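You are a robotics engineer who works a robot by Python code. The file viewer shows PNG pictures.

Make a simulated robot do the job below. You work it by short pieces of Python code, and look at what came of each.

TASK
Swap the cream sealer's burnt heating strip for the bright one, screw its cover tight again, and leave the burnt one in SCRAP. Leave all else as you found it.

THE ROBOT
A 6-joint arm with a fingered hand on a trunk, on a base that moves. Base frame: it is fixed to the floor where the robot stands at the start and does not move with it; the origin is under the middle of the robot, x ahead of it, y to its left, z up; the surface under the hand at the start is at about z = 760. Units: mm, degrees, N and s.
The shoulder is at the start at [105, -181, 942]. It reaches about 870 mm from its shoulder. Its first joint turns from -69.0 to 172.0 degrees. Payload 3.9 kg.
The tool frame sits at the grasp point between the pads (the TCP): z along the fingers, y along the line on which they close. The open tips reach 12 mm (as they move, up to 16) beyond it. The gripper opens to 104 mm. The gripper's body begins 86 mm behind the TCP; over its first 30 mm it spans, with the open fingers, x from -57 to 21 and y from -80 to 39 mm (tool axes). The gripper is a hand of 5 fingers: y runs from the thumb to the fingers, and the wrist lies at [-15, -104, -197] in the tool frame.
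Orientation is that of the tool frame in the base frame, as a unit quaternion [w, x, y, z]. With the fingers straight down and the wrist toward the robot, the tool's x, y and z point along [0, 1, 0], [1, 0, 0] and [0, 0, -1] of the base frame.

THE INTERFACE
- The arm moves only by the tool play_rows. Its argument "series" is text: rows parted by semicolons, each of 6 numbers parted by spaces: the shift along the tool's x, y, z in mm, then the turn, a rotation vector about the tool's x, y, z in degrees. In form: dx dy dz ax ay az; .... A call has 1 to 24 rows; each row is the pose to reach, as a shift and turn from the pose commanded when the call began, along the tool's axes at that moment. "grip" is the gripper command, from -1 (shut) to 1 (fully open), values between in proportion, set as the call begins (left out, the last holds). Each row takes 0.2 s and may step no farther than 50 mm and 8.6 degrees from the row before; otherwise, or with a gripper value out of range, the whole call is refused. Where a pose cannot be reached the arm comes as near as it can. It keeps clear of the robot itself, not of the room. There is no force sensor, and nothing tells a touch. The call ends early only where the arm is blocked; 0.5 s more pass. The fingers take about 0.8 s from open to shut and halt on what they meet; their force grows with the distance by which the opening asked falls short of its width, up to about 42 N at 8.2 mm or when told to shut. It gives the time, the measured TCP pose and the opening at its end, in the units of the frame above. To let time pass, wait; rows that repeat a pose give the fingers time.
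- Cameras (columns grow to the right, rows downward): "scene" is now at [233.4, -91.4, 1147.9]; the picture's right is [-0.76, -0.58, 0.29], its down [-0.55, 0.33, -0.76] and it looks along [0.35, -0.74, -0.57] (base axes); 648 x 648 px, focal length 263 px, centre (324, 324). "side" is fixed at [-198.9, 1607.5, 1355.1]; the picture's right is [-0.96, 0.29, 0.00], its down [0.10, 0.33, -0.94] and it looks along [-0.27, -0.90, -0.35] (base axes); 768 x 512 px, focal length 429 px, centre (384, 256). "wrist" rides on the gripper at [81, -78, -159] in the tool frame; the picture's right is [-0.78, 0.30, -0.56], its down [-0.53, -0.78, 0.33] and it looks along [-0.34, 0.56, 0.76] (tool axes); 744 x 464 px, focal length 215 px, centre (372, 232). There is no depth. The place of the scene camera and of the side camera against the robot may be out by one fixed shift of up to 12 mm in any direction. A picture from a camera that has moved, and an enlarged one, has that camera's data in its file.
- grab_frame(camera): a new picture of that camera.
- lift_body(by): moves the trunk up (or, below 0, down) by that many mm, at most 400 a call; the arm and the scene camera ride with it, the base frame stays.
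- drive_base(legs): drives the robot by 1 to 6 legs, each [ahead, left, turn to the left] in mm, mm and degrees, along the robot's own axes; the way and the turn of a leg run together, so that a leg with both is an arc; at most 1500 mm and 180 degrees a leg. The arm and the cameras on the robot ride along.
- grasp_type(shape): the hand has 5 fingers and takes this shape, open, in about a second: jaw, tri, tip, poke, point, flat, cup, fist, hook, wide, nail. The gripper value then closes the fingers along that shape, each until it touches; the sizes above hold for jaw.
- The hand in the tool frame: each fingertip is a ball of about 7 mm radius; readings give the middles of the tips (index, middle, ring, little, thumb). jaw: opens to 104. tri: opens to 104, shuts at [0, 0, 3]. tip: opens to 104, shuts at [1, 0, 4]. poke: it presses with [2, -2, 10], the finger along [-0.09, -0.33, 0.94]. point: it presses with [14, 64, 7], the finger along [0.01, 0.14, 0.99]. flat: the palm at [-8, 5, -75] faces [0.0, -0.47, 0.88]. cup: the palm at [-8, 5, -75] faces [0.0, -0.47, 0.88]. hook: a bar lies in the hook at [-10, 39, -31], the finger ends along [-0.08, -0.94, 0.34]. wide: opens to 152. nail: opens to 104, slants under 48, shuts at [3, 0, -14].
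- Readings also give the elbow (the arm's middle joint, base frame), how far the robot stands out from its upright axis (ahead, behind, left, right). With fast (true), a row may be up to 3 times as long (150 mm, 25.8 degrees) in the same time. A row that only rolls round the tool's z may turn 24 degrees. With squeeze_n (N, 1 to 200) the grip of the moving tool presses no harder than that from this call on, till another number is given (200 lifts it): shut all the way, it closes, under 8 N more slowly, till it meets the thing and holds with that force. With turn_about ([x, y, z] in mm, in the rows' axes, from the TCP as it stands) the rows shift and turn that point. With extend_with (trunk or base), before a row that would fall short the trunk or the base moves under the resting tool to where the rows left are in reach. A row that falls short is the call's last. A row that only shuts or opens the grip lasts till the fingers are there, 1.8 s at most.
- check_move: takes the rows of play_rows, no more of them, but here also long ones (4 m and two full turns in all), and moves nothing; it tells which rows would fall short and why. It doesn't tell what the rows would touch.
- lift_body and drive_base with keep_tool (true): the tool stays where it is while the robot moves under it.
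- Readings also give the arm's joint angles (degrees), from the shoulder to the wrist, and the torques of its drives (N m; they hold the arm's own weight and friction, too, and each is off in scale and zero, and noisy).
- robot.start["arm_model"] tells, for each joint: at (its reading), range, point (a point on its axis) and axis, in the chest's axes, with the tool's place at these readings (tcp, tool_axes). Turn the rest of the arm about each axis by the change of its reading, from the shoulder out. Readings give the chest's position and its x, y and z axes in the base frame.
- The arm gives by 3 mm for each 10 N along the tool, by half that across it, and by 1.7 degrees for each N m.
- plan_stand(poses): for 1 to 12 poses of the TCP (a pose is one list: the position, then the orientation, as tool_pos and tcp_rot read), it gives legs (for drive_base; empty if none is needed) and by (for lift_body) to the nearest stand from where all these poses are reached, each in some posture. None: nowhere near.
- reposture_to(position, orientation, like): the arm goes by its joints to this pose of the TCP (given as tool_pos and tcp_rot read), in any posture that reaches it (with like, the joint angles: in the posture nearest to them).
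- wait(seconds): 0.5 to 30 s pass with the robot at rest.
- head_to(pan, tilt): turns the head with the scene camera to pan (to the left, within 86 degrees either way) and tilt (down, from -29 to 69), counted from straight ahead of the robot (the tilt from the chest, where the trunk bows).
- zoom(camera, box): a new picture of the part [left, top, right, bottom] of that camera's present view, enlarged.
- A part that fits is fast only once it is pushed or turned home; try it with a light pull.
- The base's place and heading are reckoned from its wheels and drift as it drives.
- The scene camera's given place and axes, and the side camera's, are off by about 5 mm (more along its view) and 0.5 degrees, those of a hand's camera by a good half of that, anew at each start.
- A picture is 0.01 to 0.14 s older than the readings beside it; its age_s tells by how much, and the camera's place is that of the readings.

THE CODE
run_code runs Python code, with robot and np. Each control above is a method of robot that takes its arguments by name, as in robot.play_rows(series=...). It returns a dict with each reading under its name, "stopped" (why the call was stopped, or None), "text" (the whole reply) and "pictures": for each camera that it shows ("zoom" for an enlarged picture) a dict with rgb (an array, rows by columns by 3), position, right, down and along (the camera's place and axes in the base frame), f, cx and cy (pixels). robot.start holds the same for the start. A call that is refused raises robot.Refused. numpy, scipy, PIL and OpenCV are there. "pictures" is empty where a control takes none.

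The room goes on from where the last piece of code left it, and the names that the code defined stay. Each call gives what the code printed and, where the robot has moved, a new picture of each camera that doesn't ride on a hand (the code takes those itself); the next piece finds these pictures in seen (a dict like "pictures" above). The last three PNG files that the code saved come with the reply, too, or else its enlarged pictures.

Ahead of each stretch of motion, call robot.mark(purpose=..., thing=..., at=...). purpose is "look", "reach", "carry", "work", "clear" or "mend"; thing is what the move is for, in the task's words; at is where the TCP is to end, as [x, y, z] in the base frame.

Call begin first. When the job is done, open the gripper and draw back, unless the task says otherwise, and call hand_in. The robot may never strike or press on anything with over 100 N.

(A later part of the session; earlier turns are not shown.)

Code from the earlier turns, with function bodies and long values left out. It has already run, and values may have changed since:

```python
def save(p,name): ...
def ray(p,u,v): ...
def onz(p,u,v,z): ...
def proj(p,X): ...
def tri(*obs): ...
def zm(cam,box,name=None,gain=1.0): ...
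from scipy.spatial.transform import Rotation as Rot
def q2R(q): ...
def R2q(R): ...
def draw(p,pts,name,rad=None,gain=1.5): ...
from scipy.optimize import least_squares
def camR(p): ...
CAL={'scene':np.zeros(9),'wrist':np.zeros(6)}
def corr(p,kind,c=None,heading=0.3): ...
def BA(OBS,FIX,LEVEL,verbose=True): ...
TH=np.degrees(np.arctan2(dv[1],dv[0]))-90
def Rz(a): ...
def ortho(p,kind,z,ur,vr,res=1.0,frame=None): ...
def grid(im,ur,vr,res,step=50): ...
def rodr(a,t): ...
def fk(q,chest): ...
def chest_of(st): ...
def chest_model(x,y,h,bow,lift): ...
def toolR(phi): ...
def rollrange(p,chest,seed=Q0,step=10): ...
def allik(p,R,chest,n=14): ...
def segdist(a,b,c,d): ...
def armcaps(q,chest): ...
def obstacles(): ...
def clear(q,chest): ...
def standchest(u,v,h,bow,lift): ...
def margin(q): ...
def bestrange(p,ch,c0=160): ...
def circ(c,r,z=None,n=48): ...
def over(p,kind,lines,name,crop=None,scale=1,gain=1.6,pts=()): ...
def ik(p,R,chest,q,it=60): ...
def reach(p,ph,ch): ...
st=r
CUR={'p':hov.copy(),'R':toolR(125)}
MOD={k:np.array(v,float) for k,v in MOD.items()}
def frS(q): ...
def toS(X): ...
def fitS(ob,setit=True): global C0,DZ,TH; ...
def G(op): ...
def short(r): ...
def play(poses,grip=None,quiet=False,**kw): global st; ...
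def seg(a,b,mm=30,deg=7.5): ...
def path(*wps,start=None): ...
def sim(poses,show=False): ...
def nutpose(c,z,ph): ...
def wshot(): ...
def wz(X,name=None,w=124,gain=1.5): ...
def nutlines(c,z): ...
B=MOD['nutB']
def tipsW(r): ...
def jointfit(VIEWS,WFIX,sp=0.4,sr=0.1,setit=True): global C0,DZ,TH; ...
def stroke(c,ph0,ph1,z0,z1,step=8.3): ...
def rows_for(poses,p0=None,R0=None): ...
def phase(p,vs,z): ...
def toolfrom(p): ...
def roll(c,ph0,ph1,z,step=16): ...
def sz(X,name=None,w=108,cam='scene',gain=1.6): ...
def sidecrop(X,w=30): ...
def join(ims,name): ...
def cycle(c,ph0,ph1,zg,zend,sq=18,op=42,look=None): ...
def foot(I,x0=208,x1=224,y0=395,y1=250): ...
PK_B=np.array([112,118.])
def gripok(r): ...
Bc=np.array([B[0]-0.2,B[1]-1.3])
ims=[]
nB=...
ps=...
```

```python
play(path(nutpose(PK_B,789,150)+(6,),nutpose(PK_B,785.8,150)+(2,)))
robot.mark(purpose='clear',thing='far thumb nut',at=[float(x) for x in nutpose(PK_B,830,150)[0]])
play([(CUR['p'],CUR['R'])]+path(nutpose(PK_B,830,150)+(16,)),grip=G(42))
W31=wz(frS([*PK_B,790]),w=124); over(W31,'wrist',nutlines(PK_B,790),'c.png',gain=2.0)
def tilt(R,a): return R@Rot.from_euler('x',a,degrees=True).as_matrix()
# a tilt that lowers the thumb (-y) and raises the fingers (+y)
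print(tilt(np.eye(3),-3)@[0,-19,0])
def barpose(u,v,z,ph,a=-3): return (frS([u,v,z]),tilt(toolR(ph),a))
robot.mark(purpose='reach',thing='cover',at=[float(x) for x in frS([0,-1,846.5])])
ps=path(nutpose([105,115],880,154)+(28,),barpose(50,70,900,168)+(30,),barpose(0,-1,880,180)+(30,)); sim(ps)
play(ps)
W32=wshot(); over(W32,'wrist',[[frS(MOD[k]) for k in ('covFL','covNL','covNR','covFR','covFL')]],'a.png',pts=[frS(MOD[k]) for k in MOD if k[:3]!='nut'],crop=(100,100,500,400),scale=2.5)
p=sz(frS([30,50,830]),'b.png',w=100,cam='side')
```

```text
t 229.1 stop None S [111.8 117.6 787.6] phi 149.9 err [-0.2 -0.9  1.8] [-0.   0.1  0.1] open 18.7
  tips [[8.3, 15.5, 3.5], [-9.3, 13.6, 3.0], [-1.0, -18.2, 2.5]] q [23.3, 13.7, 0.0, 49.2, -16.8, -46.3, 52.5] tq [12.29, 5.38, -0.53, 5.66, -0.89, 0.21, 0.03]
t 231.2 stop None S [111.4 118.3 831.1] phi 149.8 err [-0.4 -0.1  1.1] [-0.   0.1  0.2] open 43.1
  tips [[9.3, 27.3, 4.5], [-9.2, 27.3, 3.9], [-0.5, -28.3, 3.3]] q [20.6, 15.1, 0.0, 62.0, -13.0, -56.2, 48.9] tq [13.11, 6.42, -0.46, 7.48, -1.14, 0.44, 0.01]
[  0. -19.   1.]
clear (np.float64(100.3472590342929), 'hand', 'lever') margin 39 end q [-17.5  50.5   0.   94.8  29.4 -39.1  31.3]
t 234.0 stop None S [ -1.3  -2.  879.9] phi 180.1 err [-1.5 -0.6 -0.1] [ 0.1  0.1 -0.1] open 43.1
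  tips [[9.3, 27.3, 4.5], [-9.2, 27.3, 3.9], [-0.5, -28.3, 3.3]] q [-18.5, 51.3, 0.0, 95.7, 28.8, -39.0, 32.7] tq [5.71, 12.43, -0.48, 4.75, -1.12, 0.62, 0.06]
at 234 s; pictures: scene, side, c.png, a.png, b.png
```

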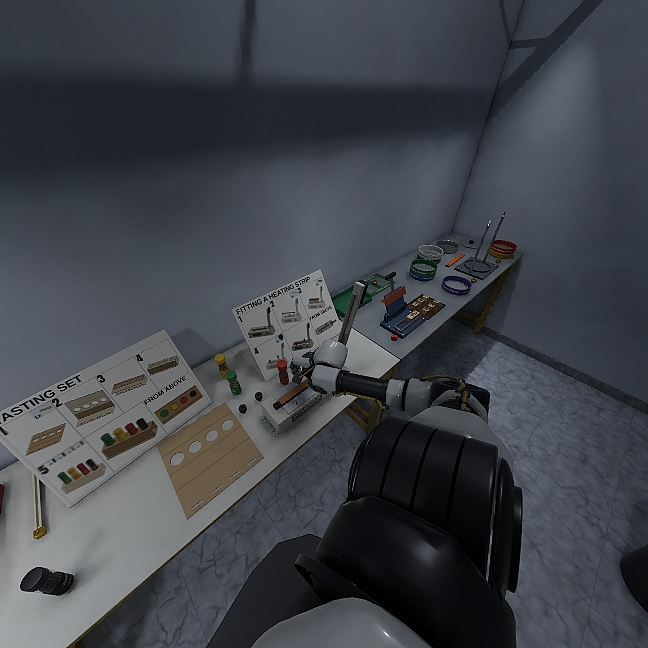

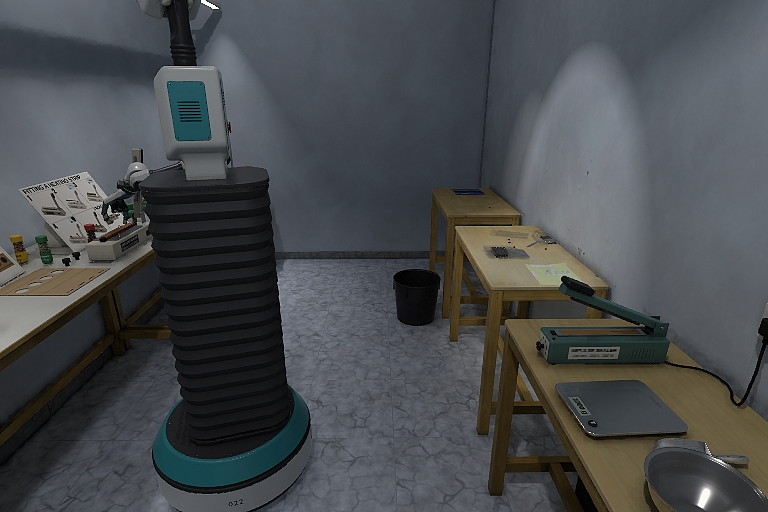

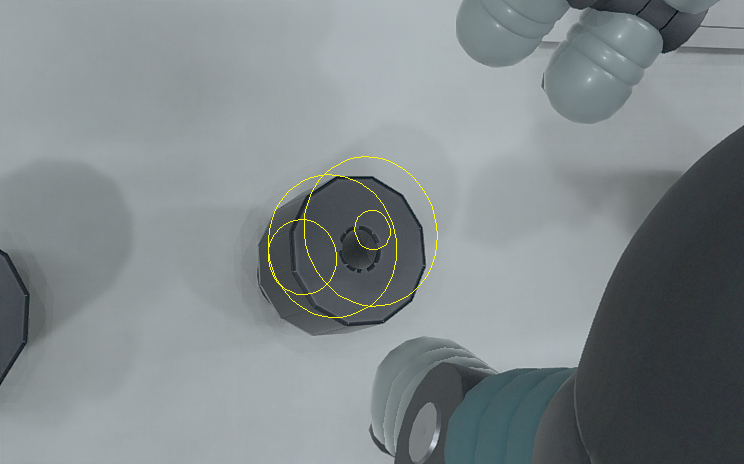

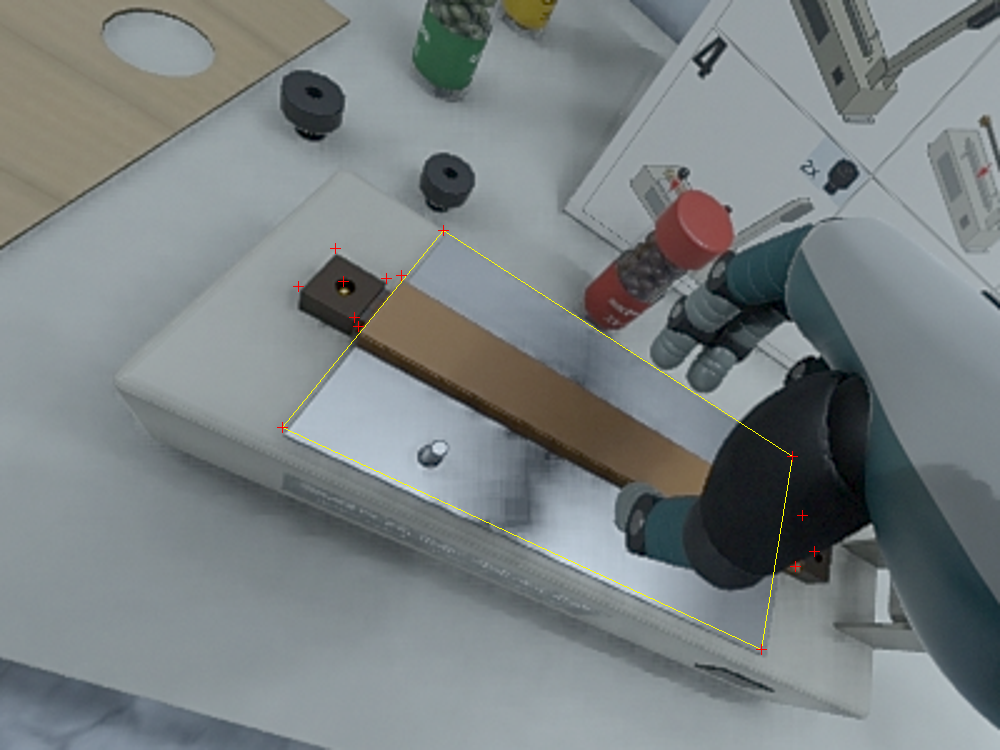

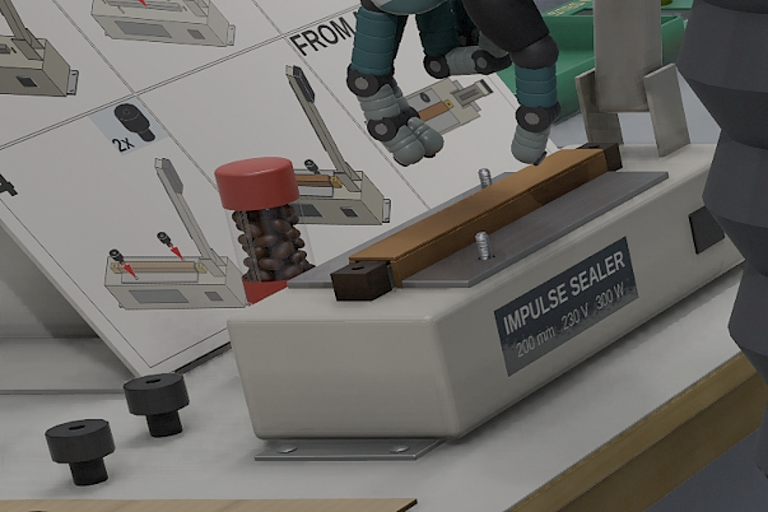

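```python
CMD={}
def keep(p): CMD[id(p)]=(CUR['p'].copy(),CUR['R'].copy(),dict((k,v) for k,v in st.items() if k!='pictures')); return p
W33=keep(zm('wrist',[195,185,319,262],'a.png',1.6)); W34=keep(zm('wrist',[195,235,319,312],'b.png',1.6)); W35=keep(zm('wrist',[340,300,464,377]))
play(path(barpose(0,-1,855,180)+(13,),barpose(0,-1,847,180)+(4,)))
p=sz(frS([0,0,845]),'c.png',w=60,cam='side')
```

```text
t 235.2 stop None S [ -2.2  -1.4 848.4] phi 180.1 err [-2.2  0.2  1.4] [ 0.1 -0.  -0.1] open 43.5
  tips [[9.3, 27.3, 4.5], [-9.2, 27.3, 3.9], [-1.2, -28.6, 1.8]] q [-14.8, 45.4, 0.0, 90.2, 28.3, -37.7, 25.9] tq [5.16, 11.5, -0.57, 4.44, -0.71, 0.44, 0.04]
at 235 s; pictures: scene, side, a.png, b.png, c.png
```

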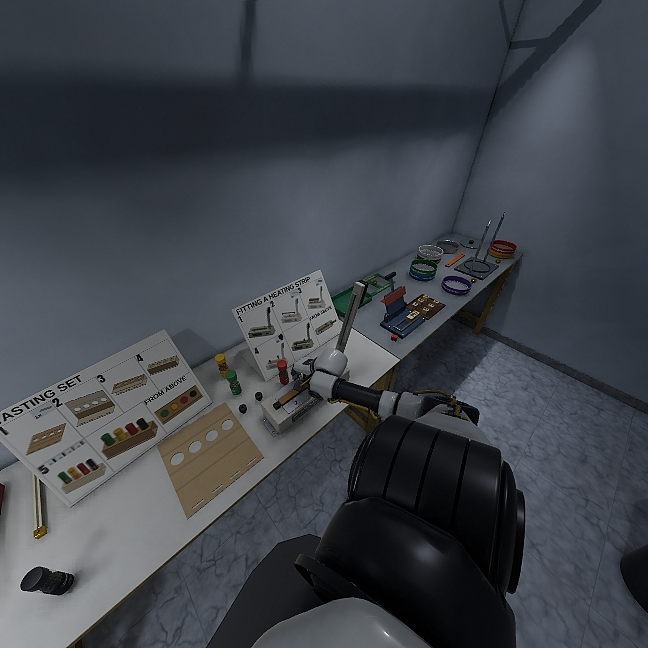

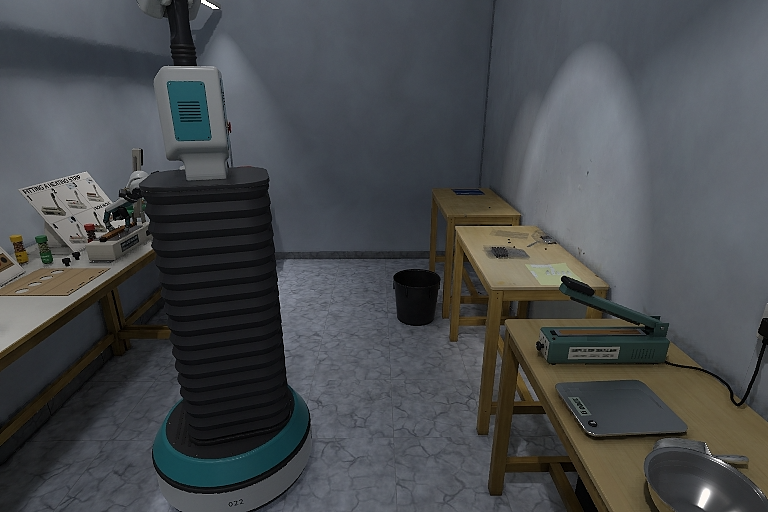

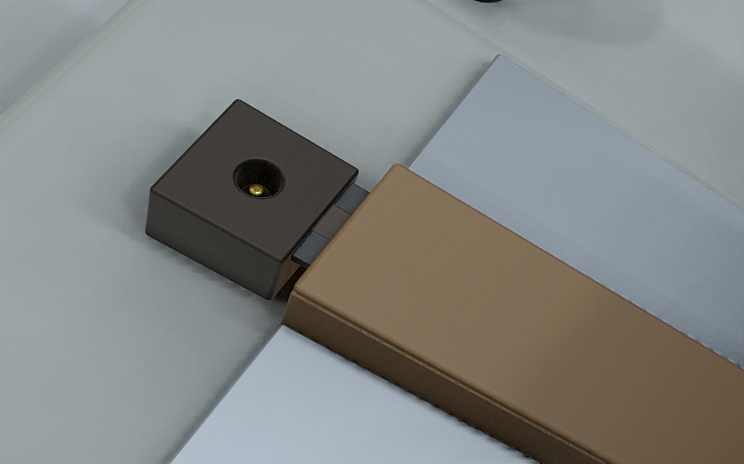

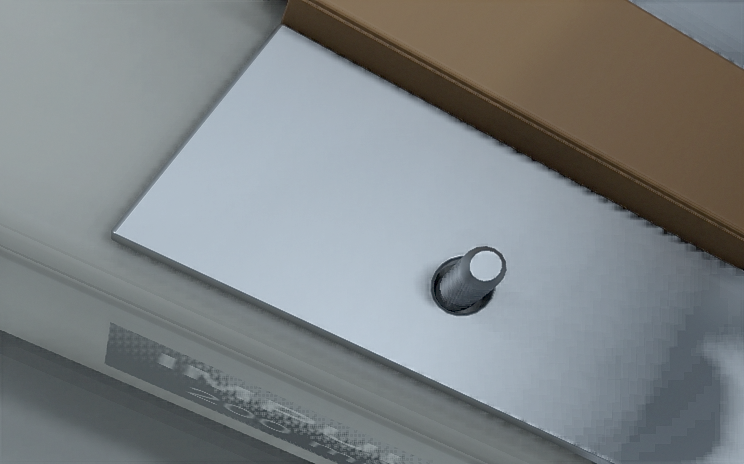

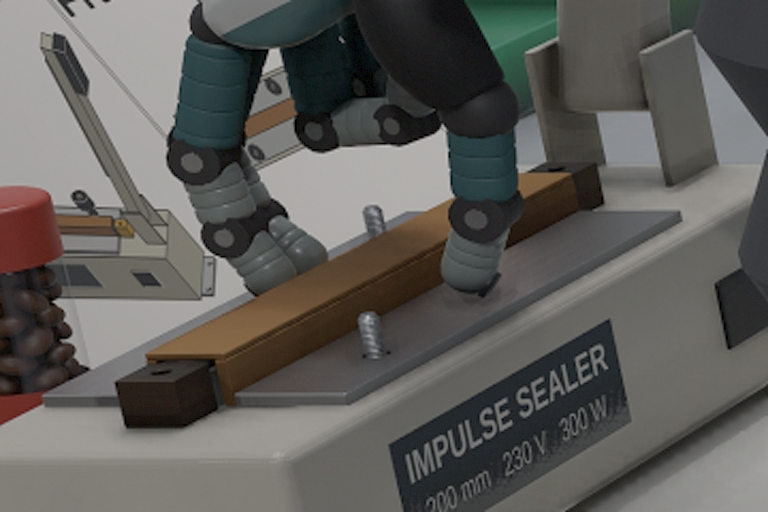

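```python
play([barpose(0.3,-1,847.8,180)]*3,grip=G(10),squeeze_n=22)
W36=keep(wshot()); W36a=keep(zm('wrist',[140,160,326,276])); W36b=keep(zm('wrist',[140,240,326,356]))
robot.mark(purpose='carry',thing='cover: to the bench',at=[float(x) for x in frS([10,520,777])])
play(path(barpose(0.3,-1,868,180)+(4,)))
W37=keep(wshot())
over(W36,'wrist',[],'a.png',crop=(100,100,500,400),scale=2)
over(W37,'wrist',[],'b.png',crop=(100,100,500,400),scale=2)
p=sz(frS([0,0,845]),'c.png',w=70,cam='side')
```

```text
t 236.8 stop None S [ -1.8  -1.5 848.6] phi 180.1 err [-2.2  0.1  0.8] [ 0.1  0.1 -0.1] open 19.7
  tips [[8.8, 15.6, 4.0], [-8.3, 16.4, 4.0], [0.2, -16.2, 1.4]] q [-14.7, 45.3, 0.0, 90.0, 28.3, -37.7, 25.8] tq [5.4, 12.94, -0.58, 5.15, -0.94, 0.7, 0.07]
t 238.5 stop None S [  0.7  -0.7 868.2] phi 180.1 err [0.5 0.2 0.2] [ 0.1 -0.  -0.1] open 19.6
  tips [[8.8, 15.6, 4.0], [-8.3, 16.4, 4.0], [0.2, -16.2, 1.4]] q [-17.0, 48.8, 0.0, 93.7, 28.5, -38.8, 29.9] tq [6.33, 13.0, -0.32, 5.26, -1.12, 0.89, 0.08]
at 239 s; pictures: scene, side, a.png, b.png, c.png
```

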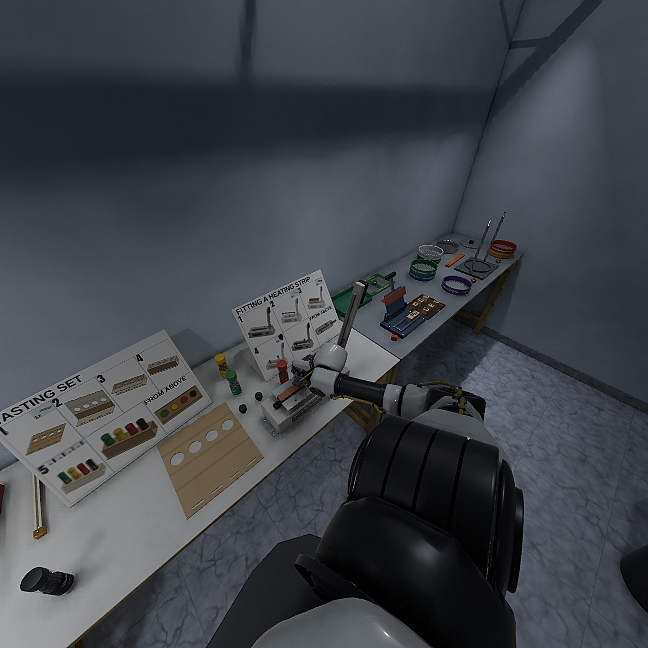

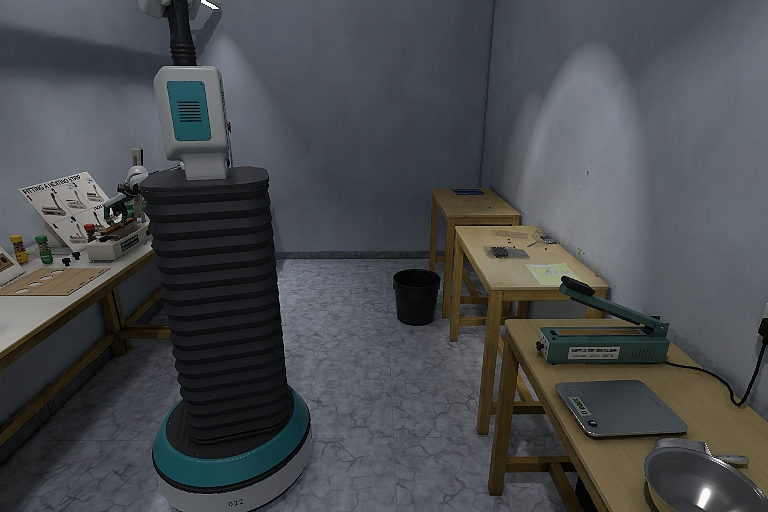

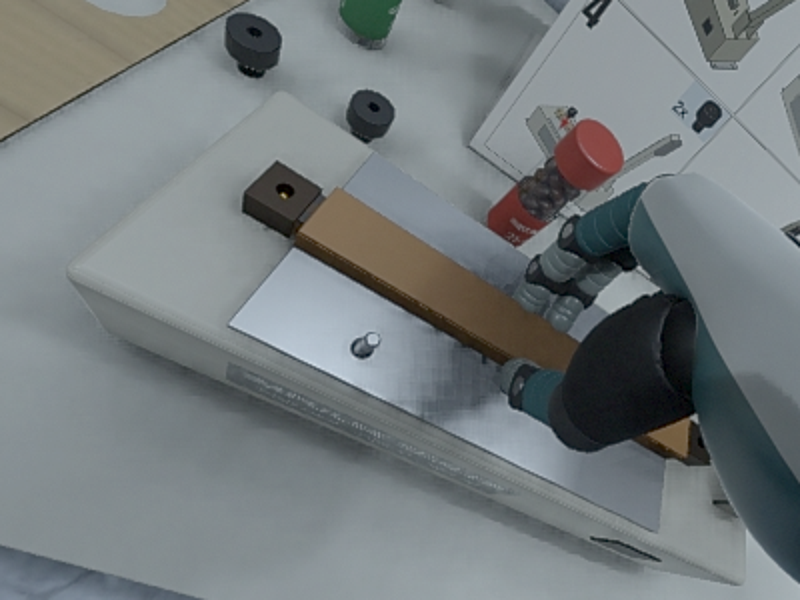

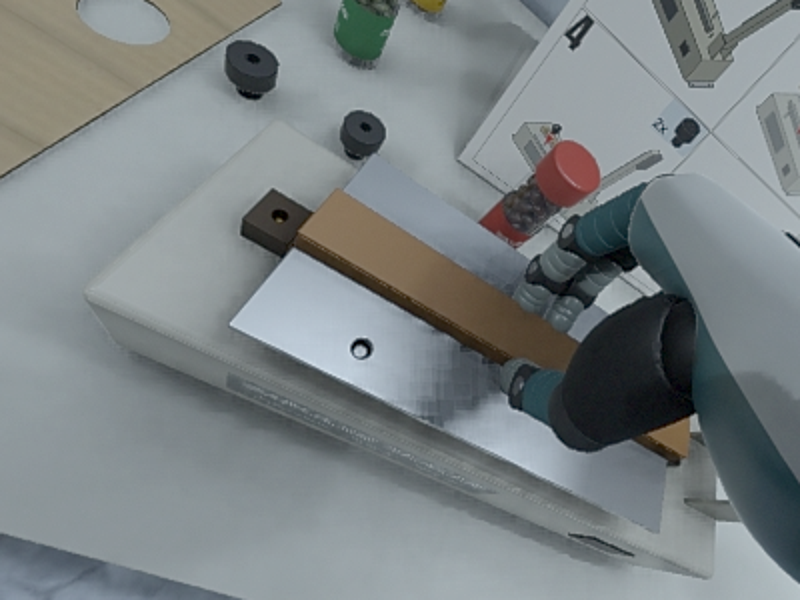

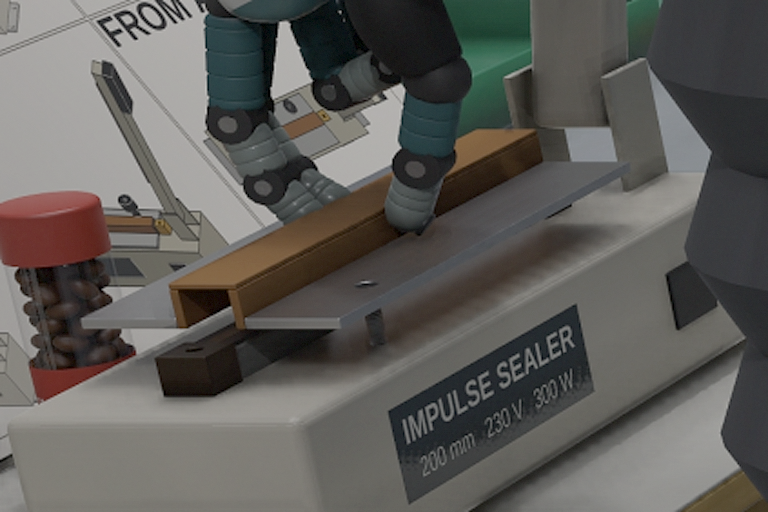

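```python
CV=np.array([10,520.])
ps=path(barpose(0,10,895,182)+(14,),barpose(-10,120,905,205)+(35,8),barpose(0,400,880,262)+(40,8),barpose(10,500,835,270)+(36,8),barpose(*CV,795,270)+(18,8)); sim(ps); print(len(ps))
c=robot.check_move(series=rows_for(ps)); print(c['text'])
if 'fall short: row' not in c['text']:
    play(ps)
    W38=keep(wshot()); over(W38,'wrist',[],'a.png',scale=1.3)
    p=sz(frS([*CV,780]),'b.png',w=160)
```

```text
clear (np.float64(102.67928683509831), 'hand', 'lever') margin 13 end q [ 40.3  -9.5   0.   35.6  33.2 -64.5 -80.3]
22
every row is in reach
fingertips at the last pose, as now bent (base frame): [[497.0, 182.0, 791.0], [514.0, 177.0, 792.0], [523.0, 149.0, 859.0], [534.0, 145.0, 864.0], [497.0, 148.0, 792.0]]
t 243.4 stop None S [  9.6 520.2 794.2] phi 269.9 err [-0.4  0.3 -0.8] [ 0.1 -0.1  0.1] open 19.5
  tips [[8.8, 15.6, 4.0], [-8.3, 16.4, 4.0], [0.2, -16.2, 1.4]] q [38.0, -9.7, 0.0, 40.0, 32.2, -66.0, -79.1] tq [17.29, -3.63, -0.7, 7.03, 0.19, 0.15, 0.1]
at 243 s; pictures: scene, side, a.png, b.png
```

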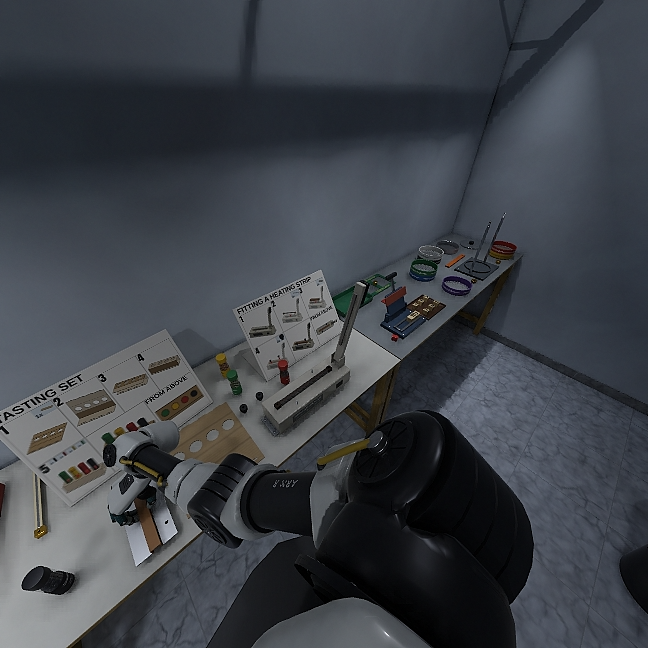

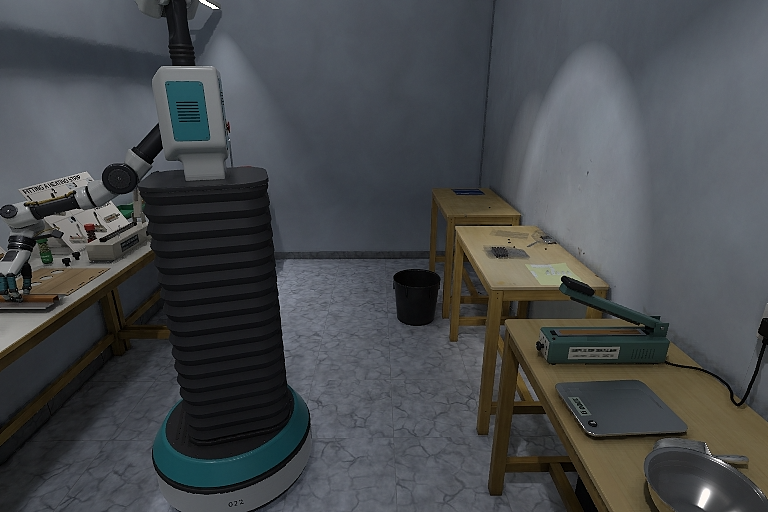

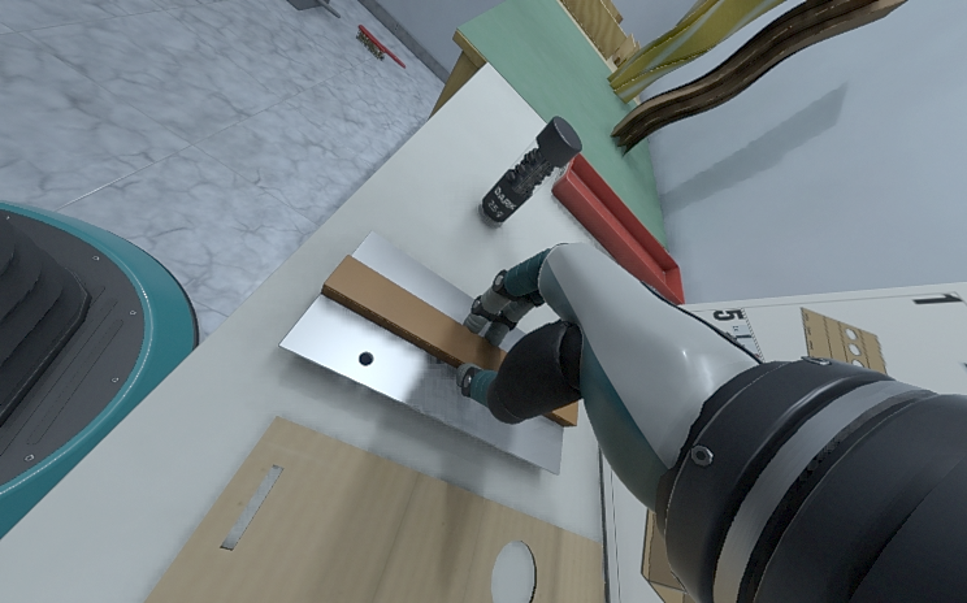

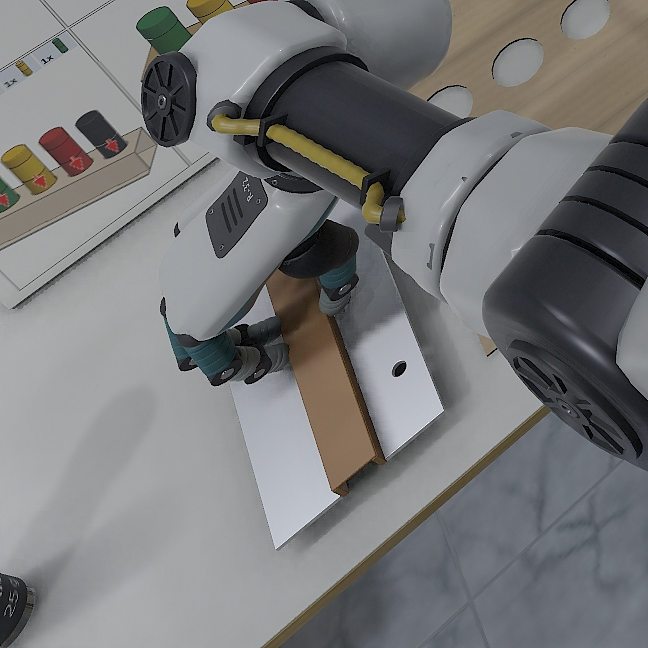

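```python
play(path(barpose(*CV,781,270)+(7,),barpose(*CV,776.8,270)+(2.2,)))
robot.mark(purpose='clear',thing='cover',at=[float(x) for x in frS([*CV,825])])
play([barpose(*CV,777.5,270)]*2+path(barpose(*CV,825,270)+(16,),start=barpose(*CV,777.5,270)),grip=G(40))
W39=keep(wshot()); over(W39,'wrist',[],'c.png',crop=(150,100,550,400),scale=2)
W39a=keep(zm('wrist',[205,185,391,301])); W39b=keep(zm('wrist',[300,280,486,396]))
SZ6=sz(frS([0,0,840]),'a.png',w=108); SD6=sz(frS([0,30,840]),'b.png',w=70,cam='side')
```

```text
t 244.6 stop None S [  9.5 520.4 778.9] phi 269.8 err [-0.4  0.5  2.1] [-0.  -0.   0.2] open 19.5
  tips [[8.8, 15.6, 4.0], [-8.3, 16.4, 4.0], [0.2, -16.2, 1.4]] q [43.0, -9.1, 0.0, 27.8, 35.3, -60.0, -83.6] tq [16.4, -2.27, -0.66, 6.73, 0.01, 0.09, 0.08]
t 247.1 stop None S [ 10.1 519.5 824.7] phi 269.8 err [-0.1 -0.5 -0.3] [-0.  -0.   0.2] open 40.1
  tips [[9.6, 26.7, 4.1], [-7.7, 27.3, 3.8], [-0.2, -29.0, 2.3]] q [34.6, -10.5, 0.0, 51.6, 29.6, -73.0, -74.5] tq [17.16, -3.35, -0.54, 6.91, 0.03, 0.2, 0.09]
at 247 s; pictures: scene, side, c.png, a.png, b.png
```

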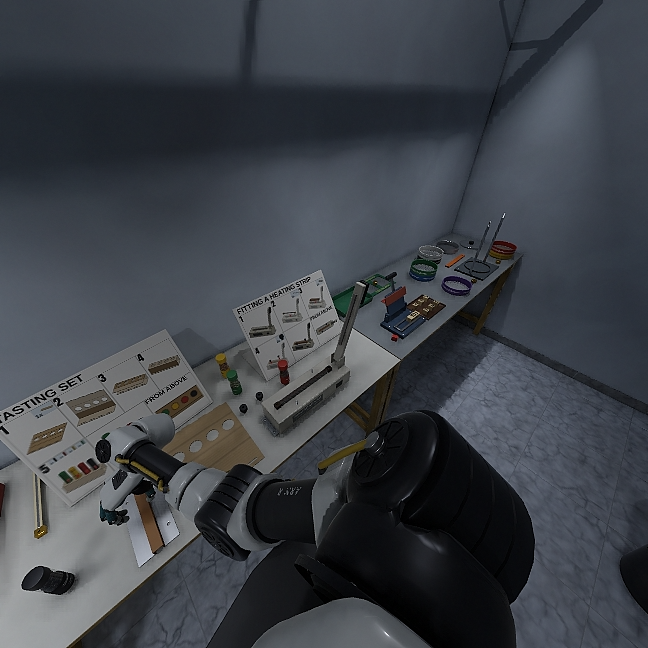

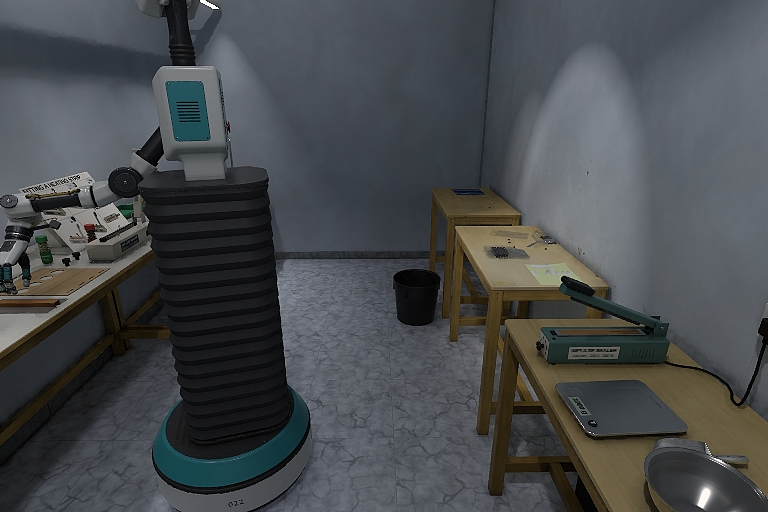

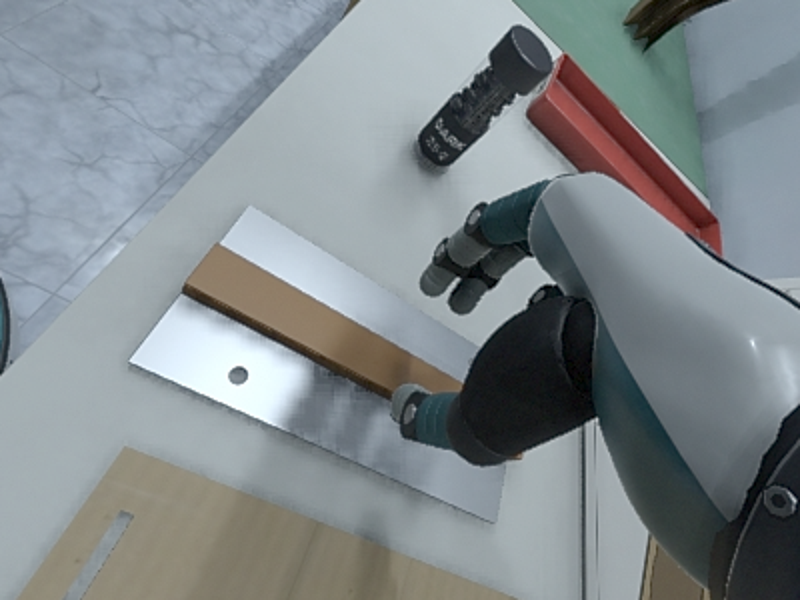

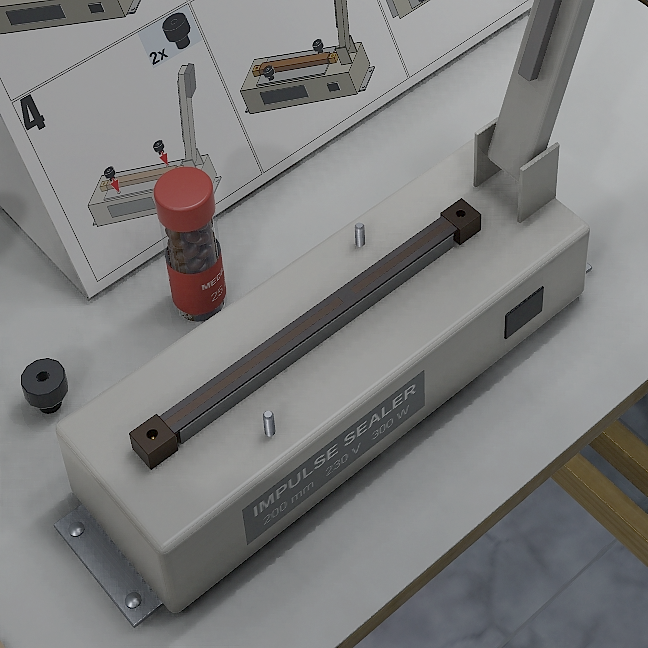

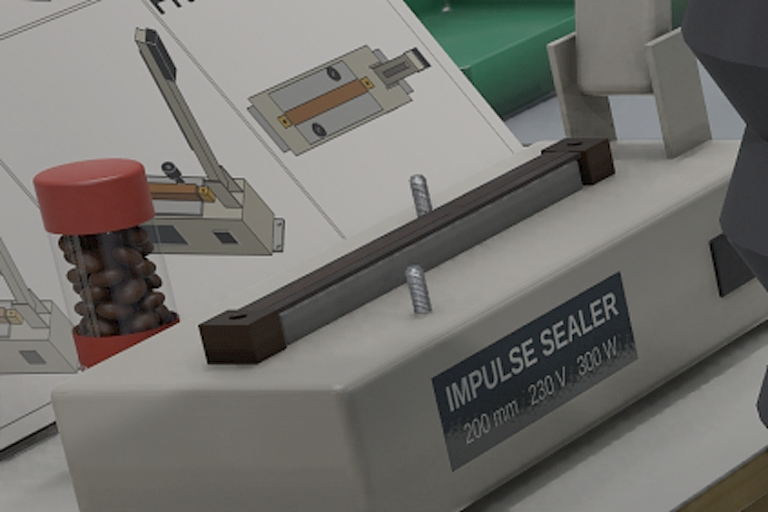

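```python
robot.mark(purpose='reach',thing='burnt heating strip',at=[float(x) for x in frS([0,-1,849])])
ps=path(barpose(5,480,860,264)+(35,8),barpose(-10,150,900,205)+(45,8.3),barpose(0,30,892,183)+(40,8.3),barpose(0,-1,878,180)+(20,8.3)); sim(ps); print(len(ps))
play(ps,grip=G(34))
W40=keep(wshot())
W41=keep(zm('wrist',[195,185,319,262],'a.png',2.0)); W42=keep(zm('wrist',[260,225,384,302],'b.png',2.0)); W43=keep(zm('wrist',[370,290,494,367],'c.png',2.0))
```

```text
clear (np.float64(99.69533393359399), 'hand', 'lever') margin 14 end q [-17.4  50.4   0.   94.   29.9 -38.5  30.6]
16
t 251.0 stop None S [ -1.6  -1.3 879.1] phi 180.1 err [-1.6  0.1  1.1] [-0.   0.2 -0.1] open 32.1
  tips [[7.4, 24.4, 3.4], [-9.1, 24.0, 3.5], [-0.2, -25.1, 2.6]] q [-18.6, 51.3, 0.0, 95.6, 28.8, -38.7, 32.7] tq [5.2, 12.42, -0.81, 4.84, -1.13, 0.61, 0.09]
at 251 s; pictures: scene, side, a.png, b.png, c.png
```

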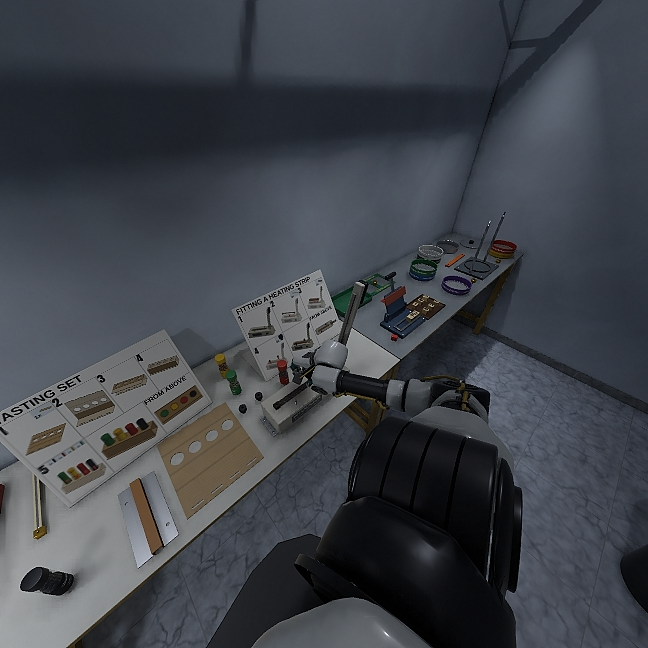

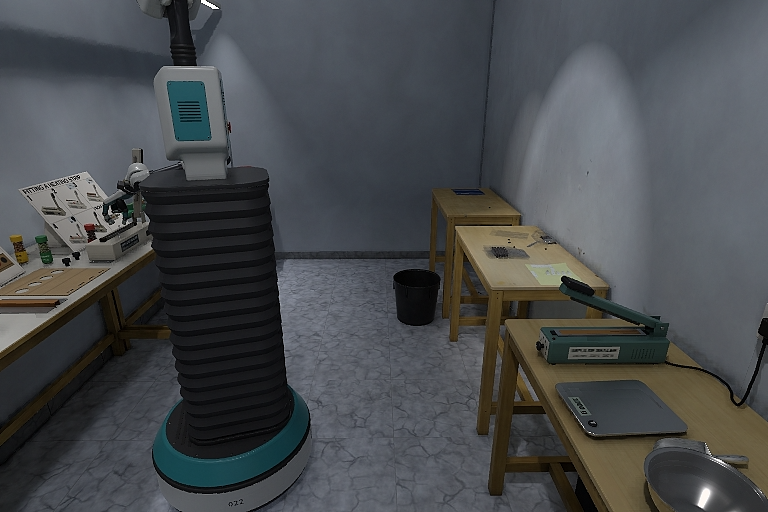

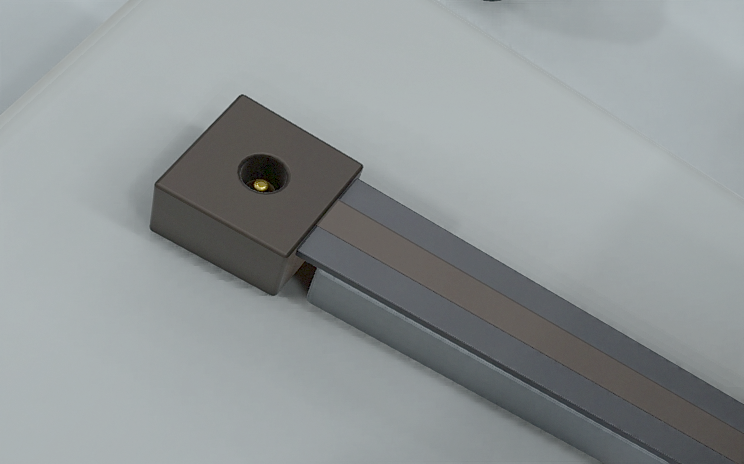

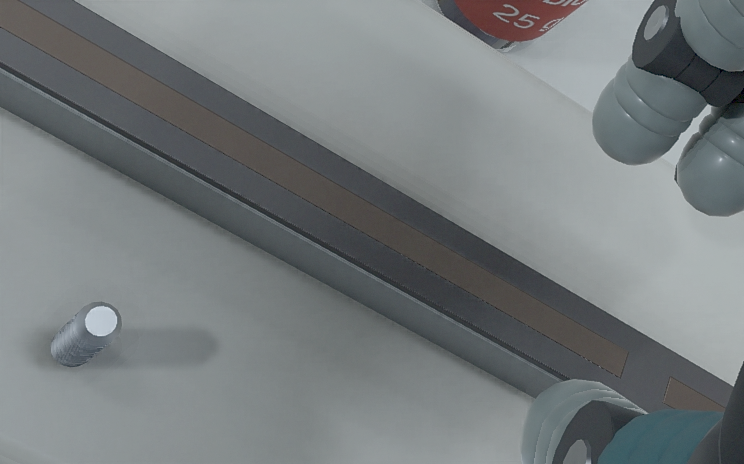

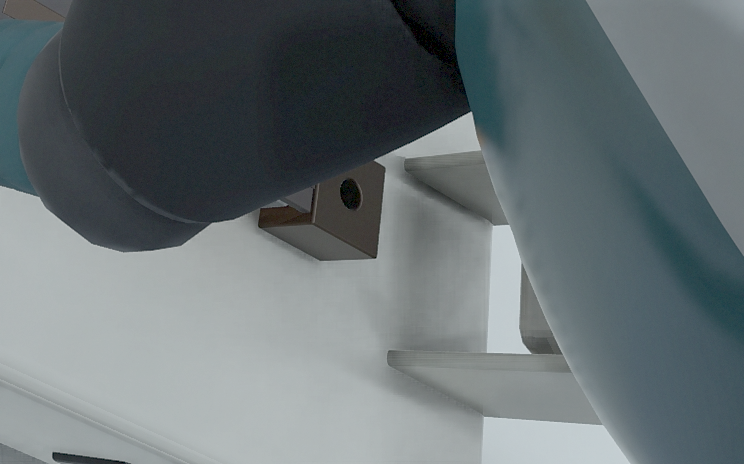

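```python
def resect(ob,rot=0.15,pos=3.0,verbose=True):
    # ob: (S point, pic, u, v); all pictures from one resting pose; returns the 6 camera corrections
    def res(x):
        out=[]
        for X,p,u,v in ob: out+=list((proj(corr(p,'wrist',CAL['wrist']+x),frS(MOD[X] if isinstance(X,str) else X))-[u,v])/1.2)
        return np.array(out+list(x/[pos,pos,pos,rot,rot,rot]))
    s=least_squares(res,np.zeros(6),loss='soft_l1',f_scale=1.5)
    if verbose: print('resect',np.round(s.x,2).tolist(),'res px',(res(s.x)[:-6]*1.2).round(1).tolist())
    return s.x
def onS(pc,u,v,axis,val):
    o,d=ray(pc,u,v); o=toS(o); d=Rz(-TH)@d; return o+d*(val-o[axis])/d[axis]
x=resect([('blkL',W41,263,174),('blkL1',W41,243,95),('blkL4',W41,362,166),('blkL3',W41,286,257),('blkL2',W41,155,185),('blkR',W43,351,194)])
c41=corr(W41,'wrist',CAL['wrist']+x);c42=corr(W42,'wrist',CAL['wrist']+x);c43=corr(W43,'wrist',CAL['wrist']+x)
for n,uv in dict(cN=(297,251),cF=(360,180),cNb=(299,257),ribN=(318,226),ribF=(339,201),blkbot=(276,294)).items(): print(n,onS(c41,*uv,1,102.8))
zb=onS(c41,276,294,1,102.8)[2]
print('bed foot',onS(c41,308,302,2,zb),onS(c42,0,107,2,zb),onS(c42,530,397,2,zb))
ub=onS(c41,308,302,2,zb)[0]; print('bed top',onS(c41,318,269,0,ub),onS(c42,0,69,0,ub))
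print('stud top',onS(c42,101,321,0,-33),onS(c42,101,321,1,60),'stud foot',onS(c42,71,347,2,zb))
print('cheek feet',onS(c43,405,165,2,zb),onS(c43,388,358,2,zb))
```

```text
resect [0.81, -1.15, 1.3, 0.1, -0.11, 0.06] res px [-1.2, -0.5, -0.5, -1.3, 3.4, 0.1, 1.5, 1.9, -0.9, 0.2, -0.6, -0.1]
cN [ -6.1 102.8 844.2]
cF [  9.2 102.8 841.6]
cNb [ -4.7 102.8 839.2]
ribN [ -1.4 102.8 844.1]
ribF [  3.5 102.8 844.1]
blkbot [ -8.7 102.8 833.5]
bed foot [ -7.5  98.9 833.5] [ -7.6  86.4 833.5] [ -7.8  -9.2 833.5]
bed top [ -7.5  99.1 845.5] [ -7.5  88.8 845.5]
stud top [-33.   59.8 849.1] [-33.8  60.  851.7] stud foot [-33.5  60.  833.5]
cheek feet [  18.4 -140.6  833.5] [ -20.3 -140.5  833.5]
at 251 s; pictures: none, as the robot has not moved
```

```python
play(path(barpose(0.5,-1,856,180)+(11,),barpose(0.5,-1,847.5,180)+(4.3,)))
SD7=sz(frS([0,0,845]),'a.png',w=50,cam='side')
play([(CUR['p'],CUR['R'])],grip=G(0),squeeze_n=14)
W44=keep(wshot()); W44a=keep(zm('wrist',[310,240,434,317],'b.png',2.0)); W44b=keep(zm('wrist',[175,160,299,237])); W44c=keep(zm('wrist',[380,285,504,362]))
SD8=sz(frS([0,0,845]),'c.png',w=50,cam='side')
```

```text
t 252.6 stop None S [  0.7  -1.  847.3] phi 180.1 err [ 0.2 -0.  -0.2] [-0.   0.2 -0.1] open 32.1
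  tips [[7.4, 24.4, 3.4], [-9.1, 24.0, 3.5], [-0.2, -25.1, 2.6]] q [-14.8, 45.3, 0.0, 90.1, 28.4, -37.5, 25.9] tq [5.05, 12.87, -0.78, 5.55, -1.11, 0.7, 0.11]
t 254.3 stop None S [  0.3  -1.2 848. ] phi 180.1 err [-0.3 -0.1  0.5] [-0.1  0.3 -0.1] open 9.3
  tips [[8.3, 10.8, 4.7], [-9.4, 10.6, 4.2], [0.2, -11.9, 1.7]] q [-14.8, 45.3, 0.0, 90.2, 28.2, -37.5, 26.1] tq [3.45, 11.7, -0.57, 4.45, -0.72, 0.16, -0.01]
at 254 s; pictures: scene, side, a.png, b.png, c.png
```

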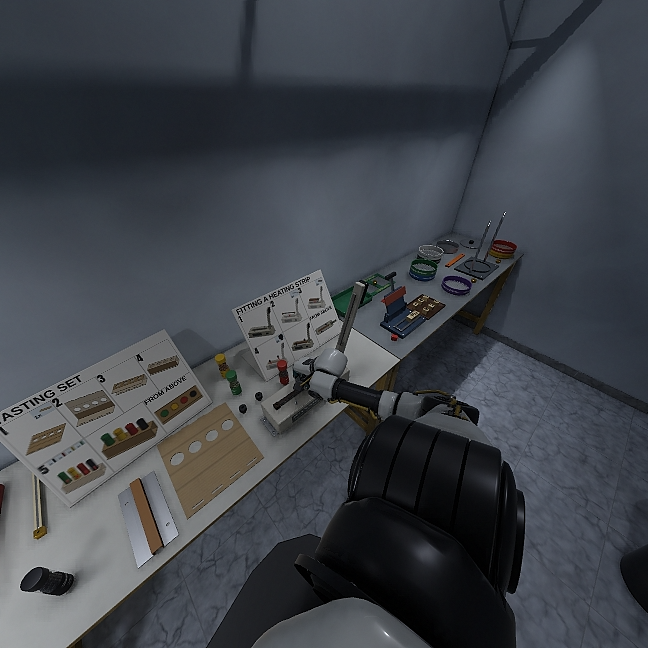

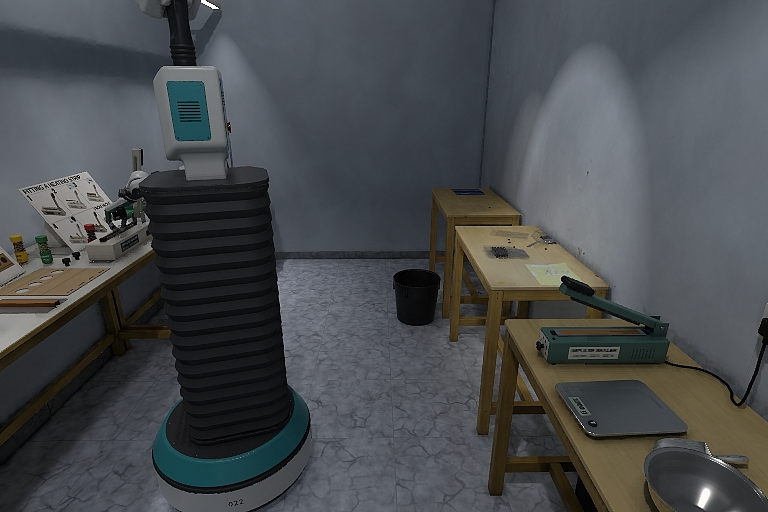

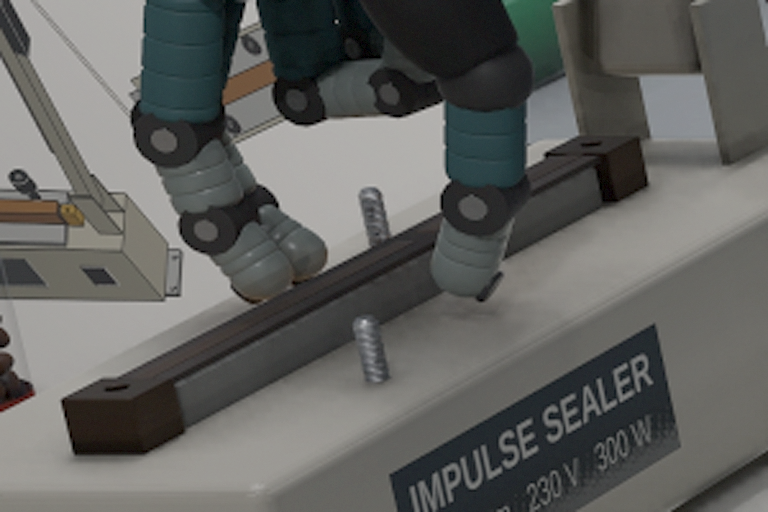

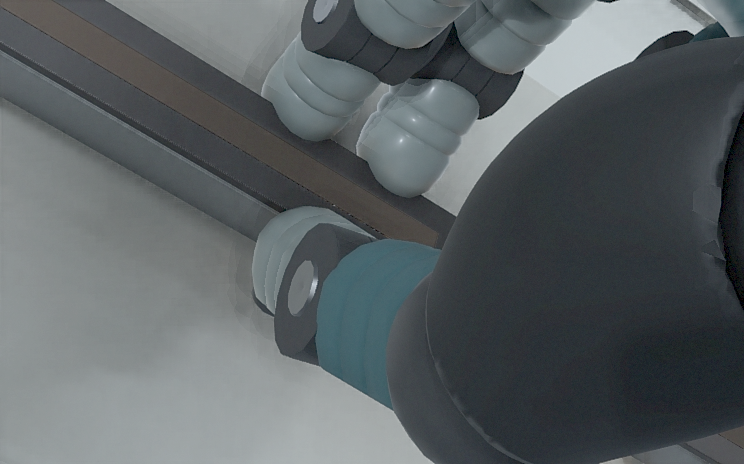

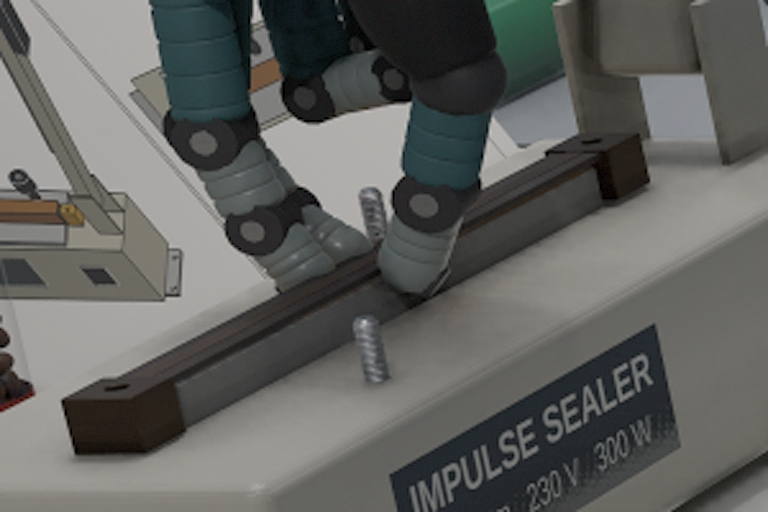

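```python
robot.mark(purpose='carry',thing='burnt heating strip: to SCRAP',at=[float(x) for x in frS([225,885,790])])
play(path(barpose(0.5,-1,872,180)+(3.5,)))
W45=keep(wshot()); over(W45,'wrist',[],'a.png',crop=(100,100,500,400),scale=2.2)
SD9=sz(frS([0,0,855]),'c.png',w=60,cam='side')
```

```text
t 256.8 stop None S [ -0.5  -2.4 872.6] phi 180.1 err [-1.4 -1.   0.6] [-0.   0.2 -0.1] open 7.1
  tips [[8.1, 5.3, 2.6], [-9.1, 9.0, 2.4], [0.6, -6.8, 1.1]] q [-17.5, 49.7, 0.0, 94.4, 28.6, -38.7, 31.0] tq [5.85, 12.5, -0.45, 4.63, -1.03, 0.7, 0.0]
at 257 s; pictures: scene, side, a.png, c.png
```

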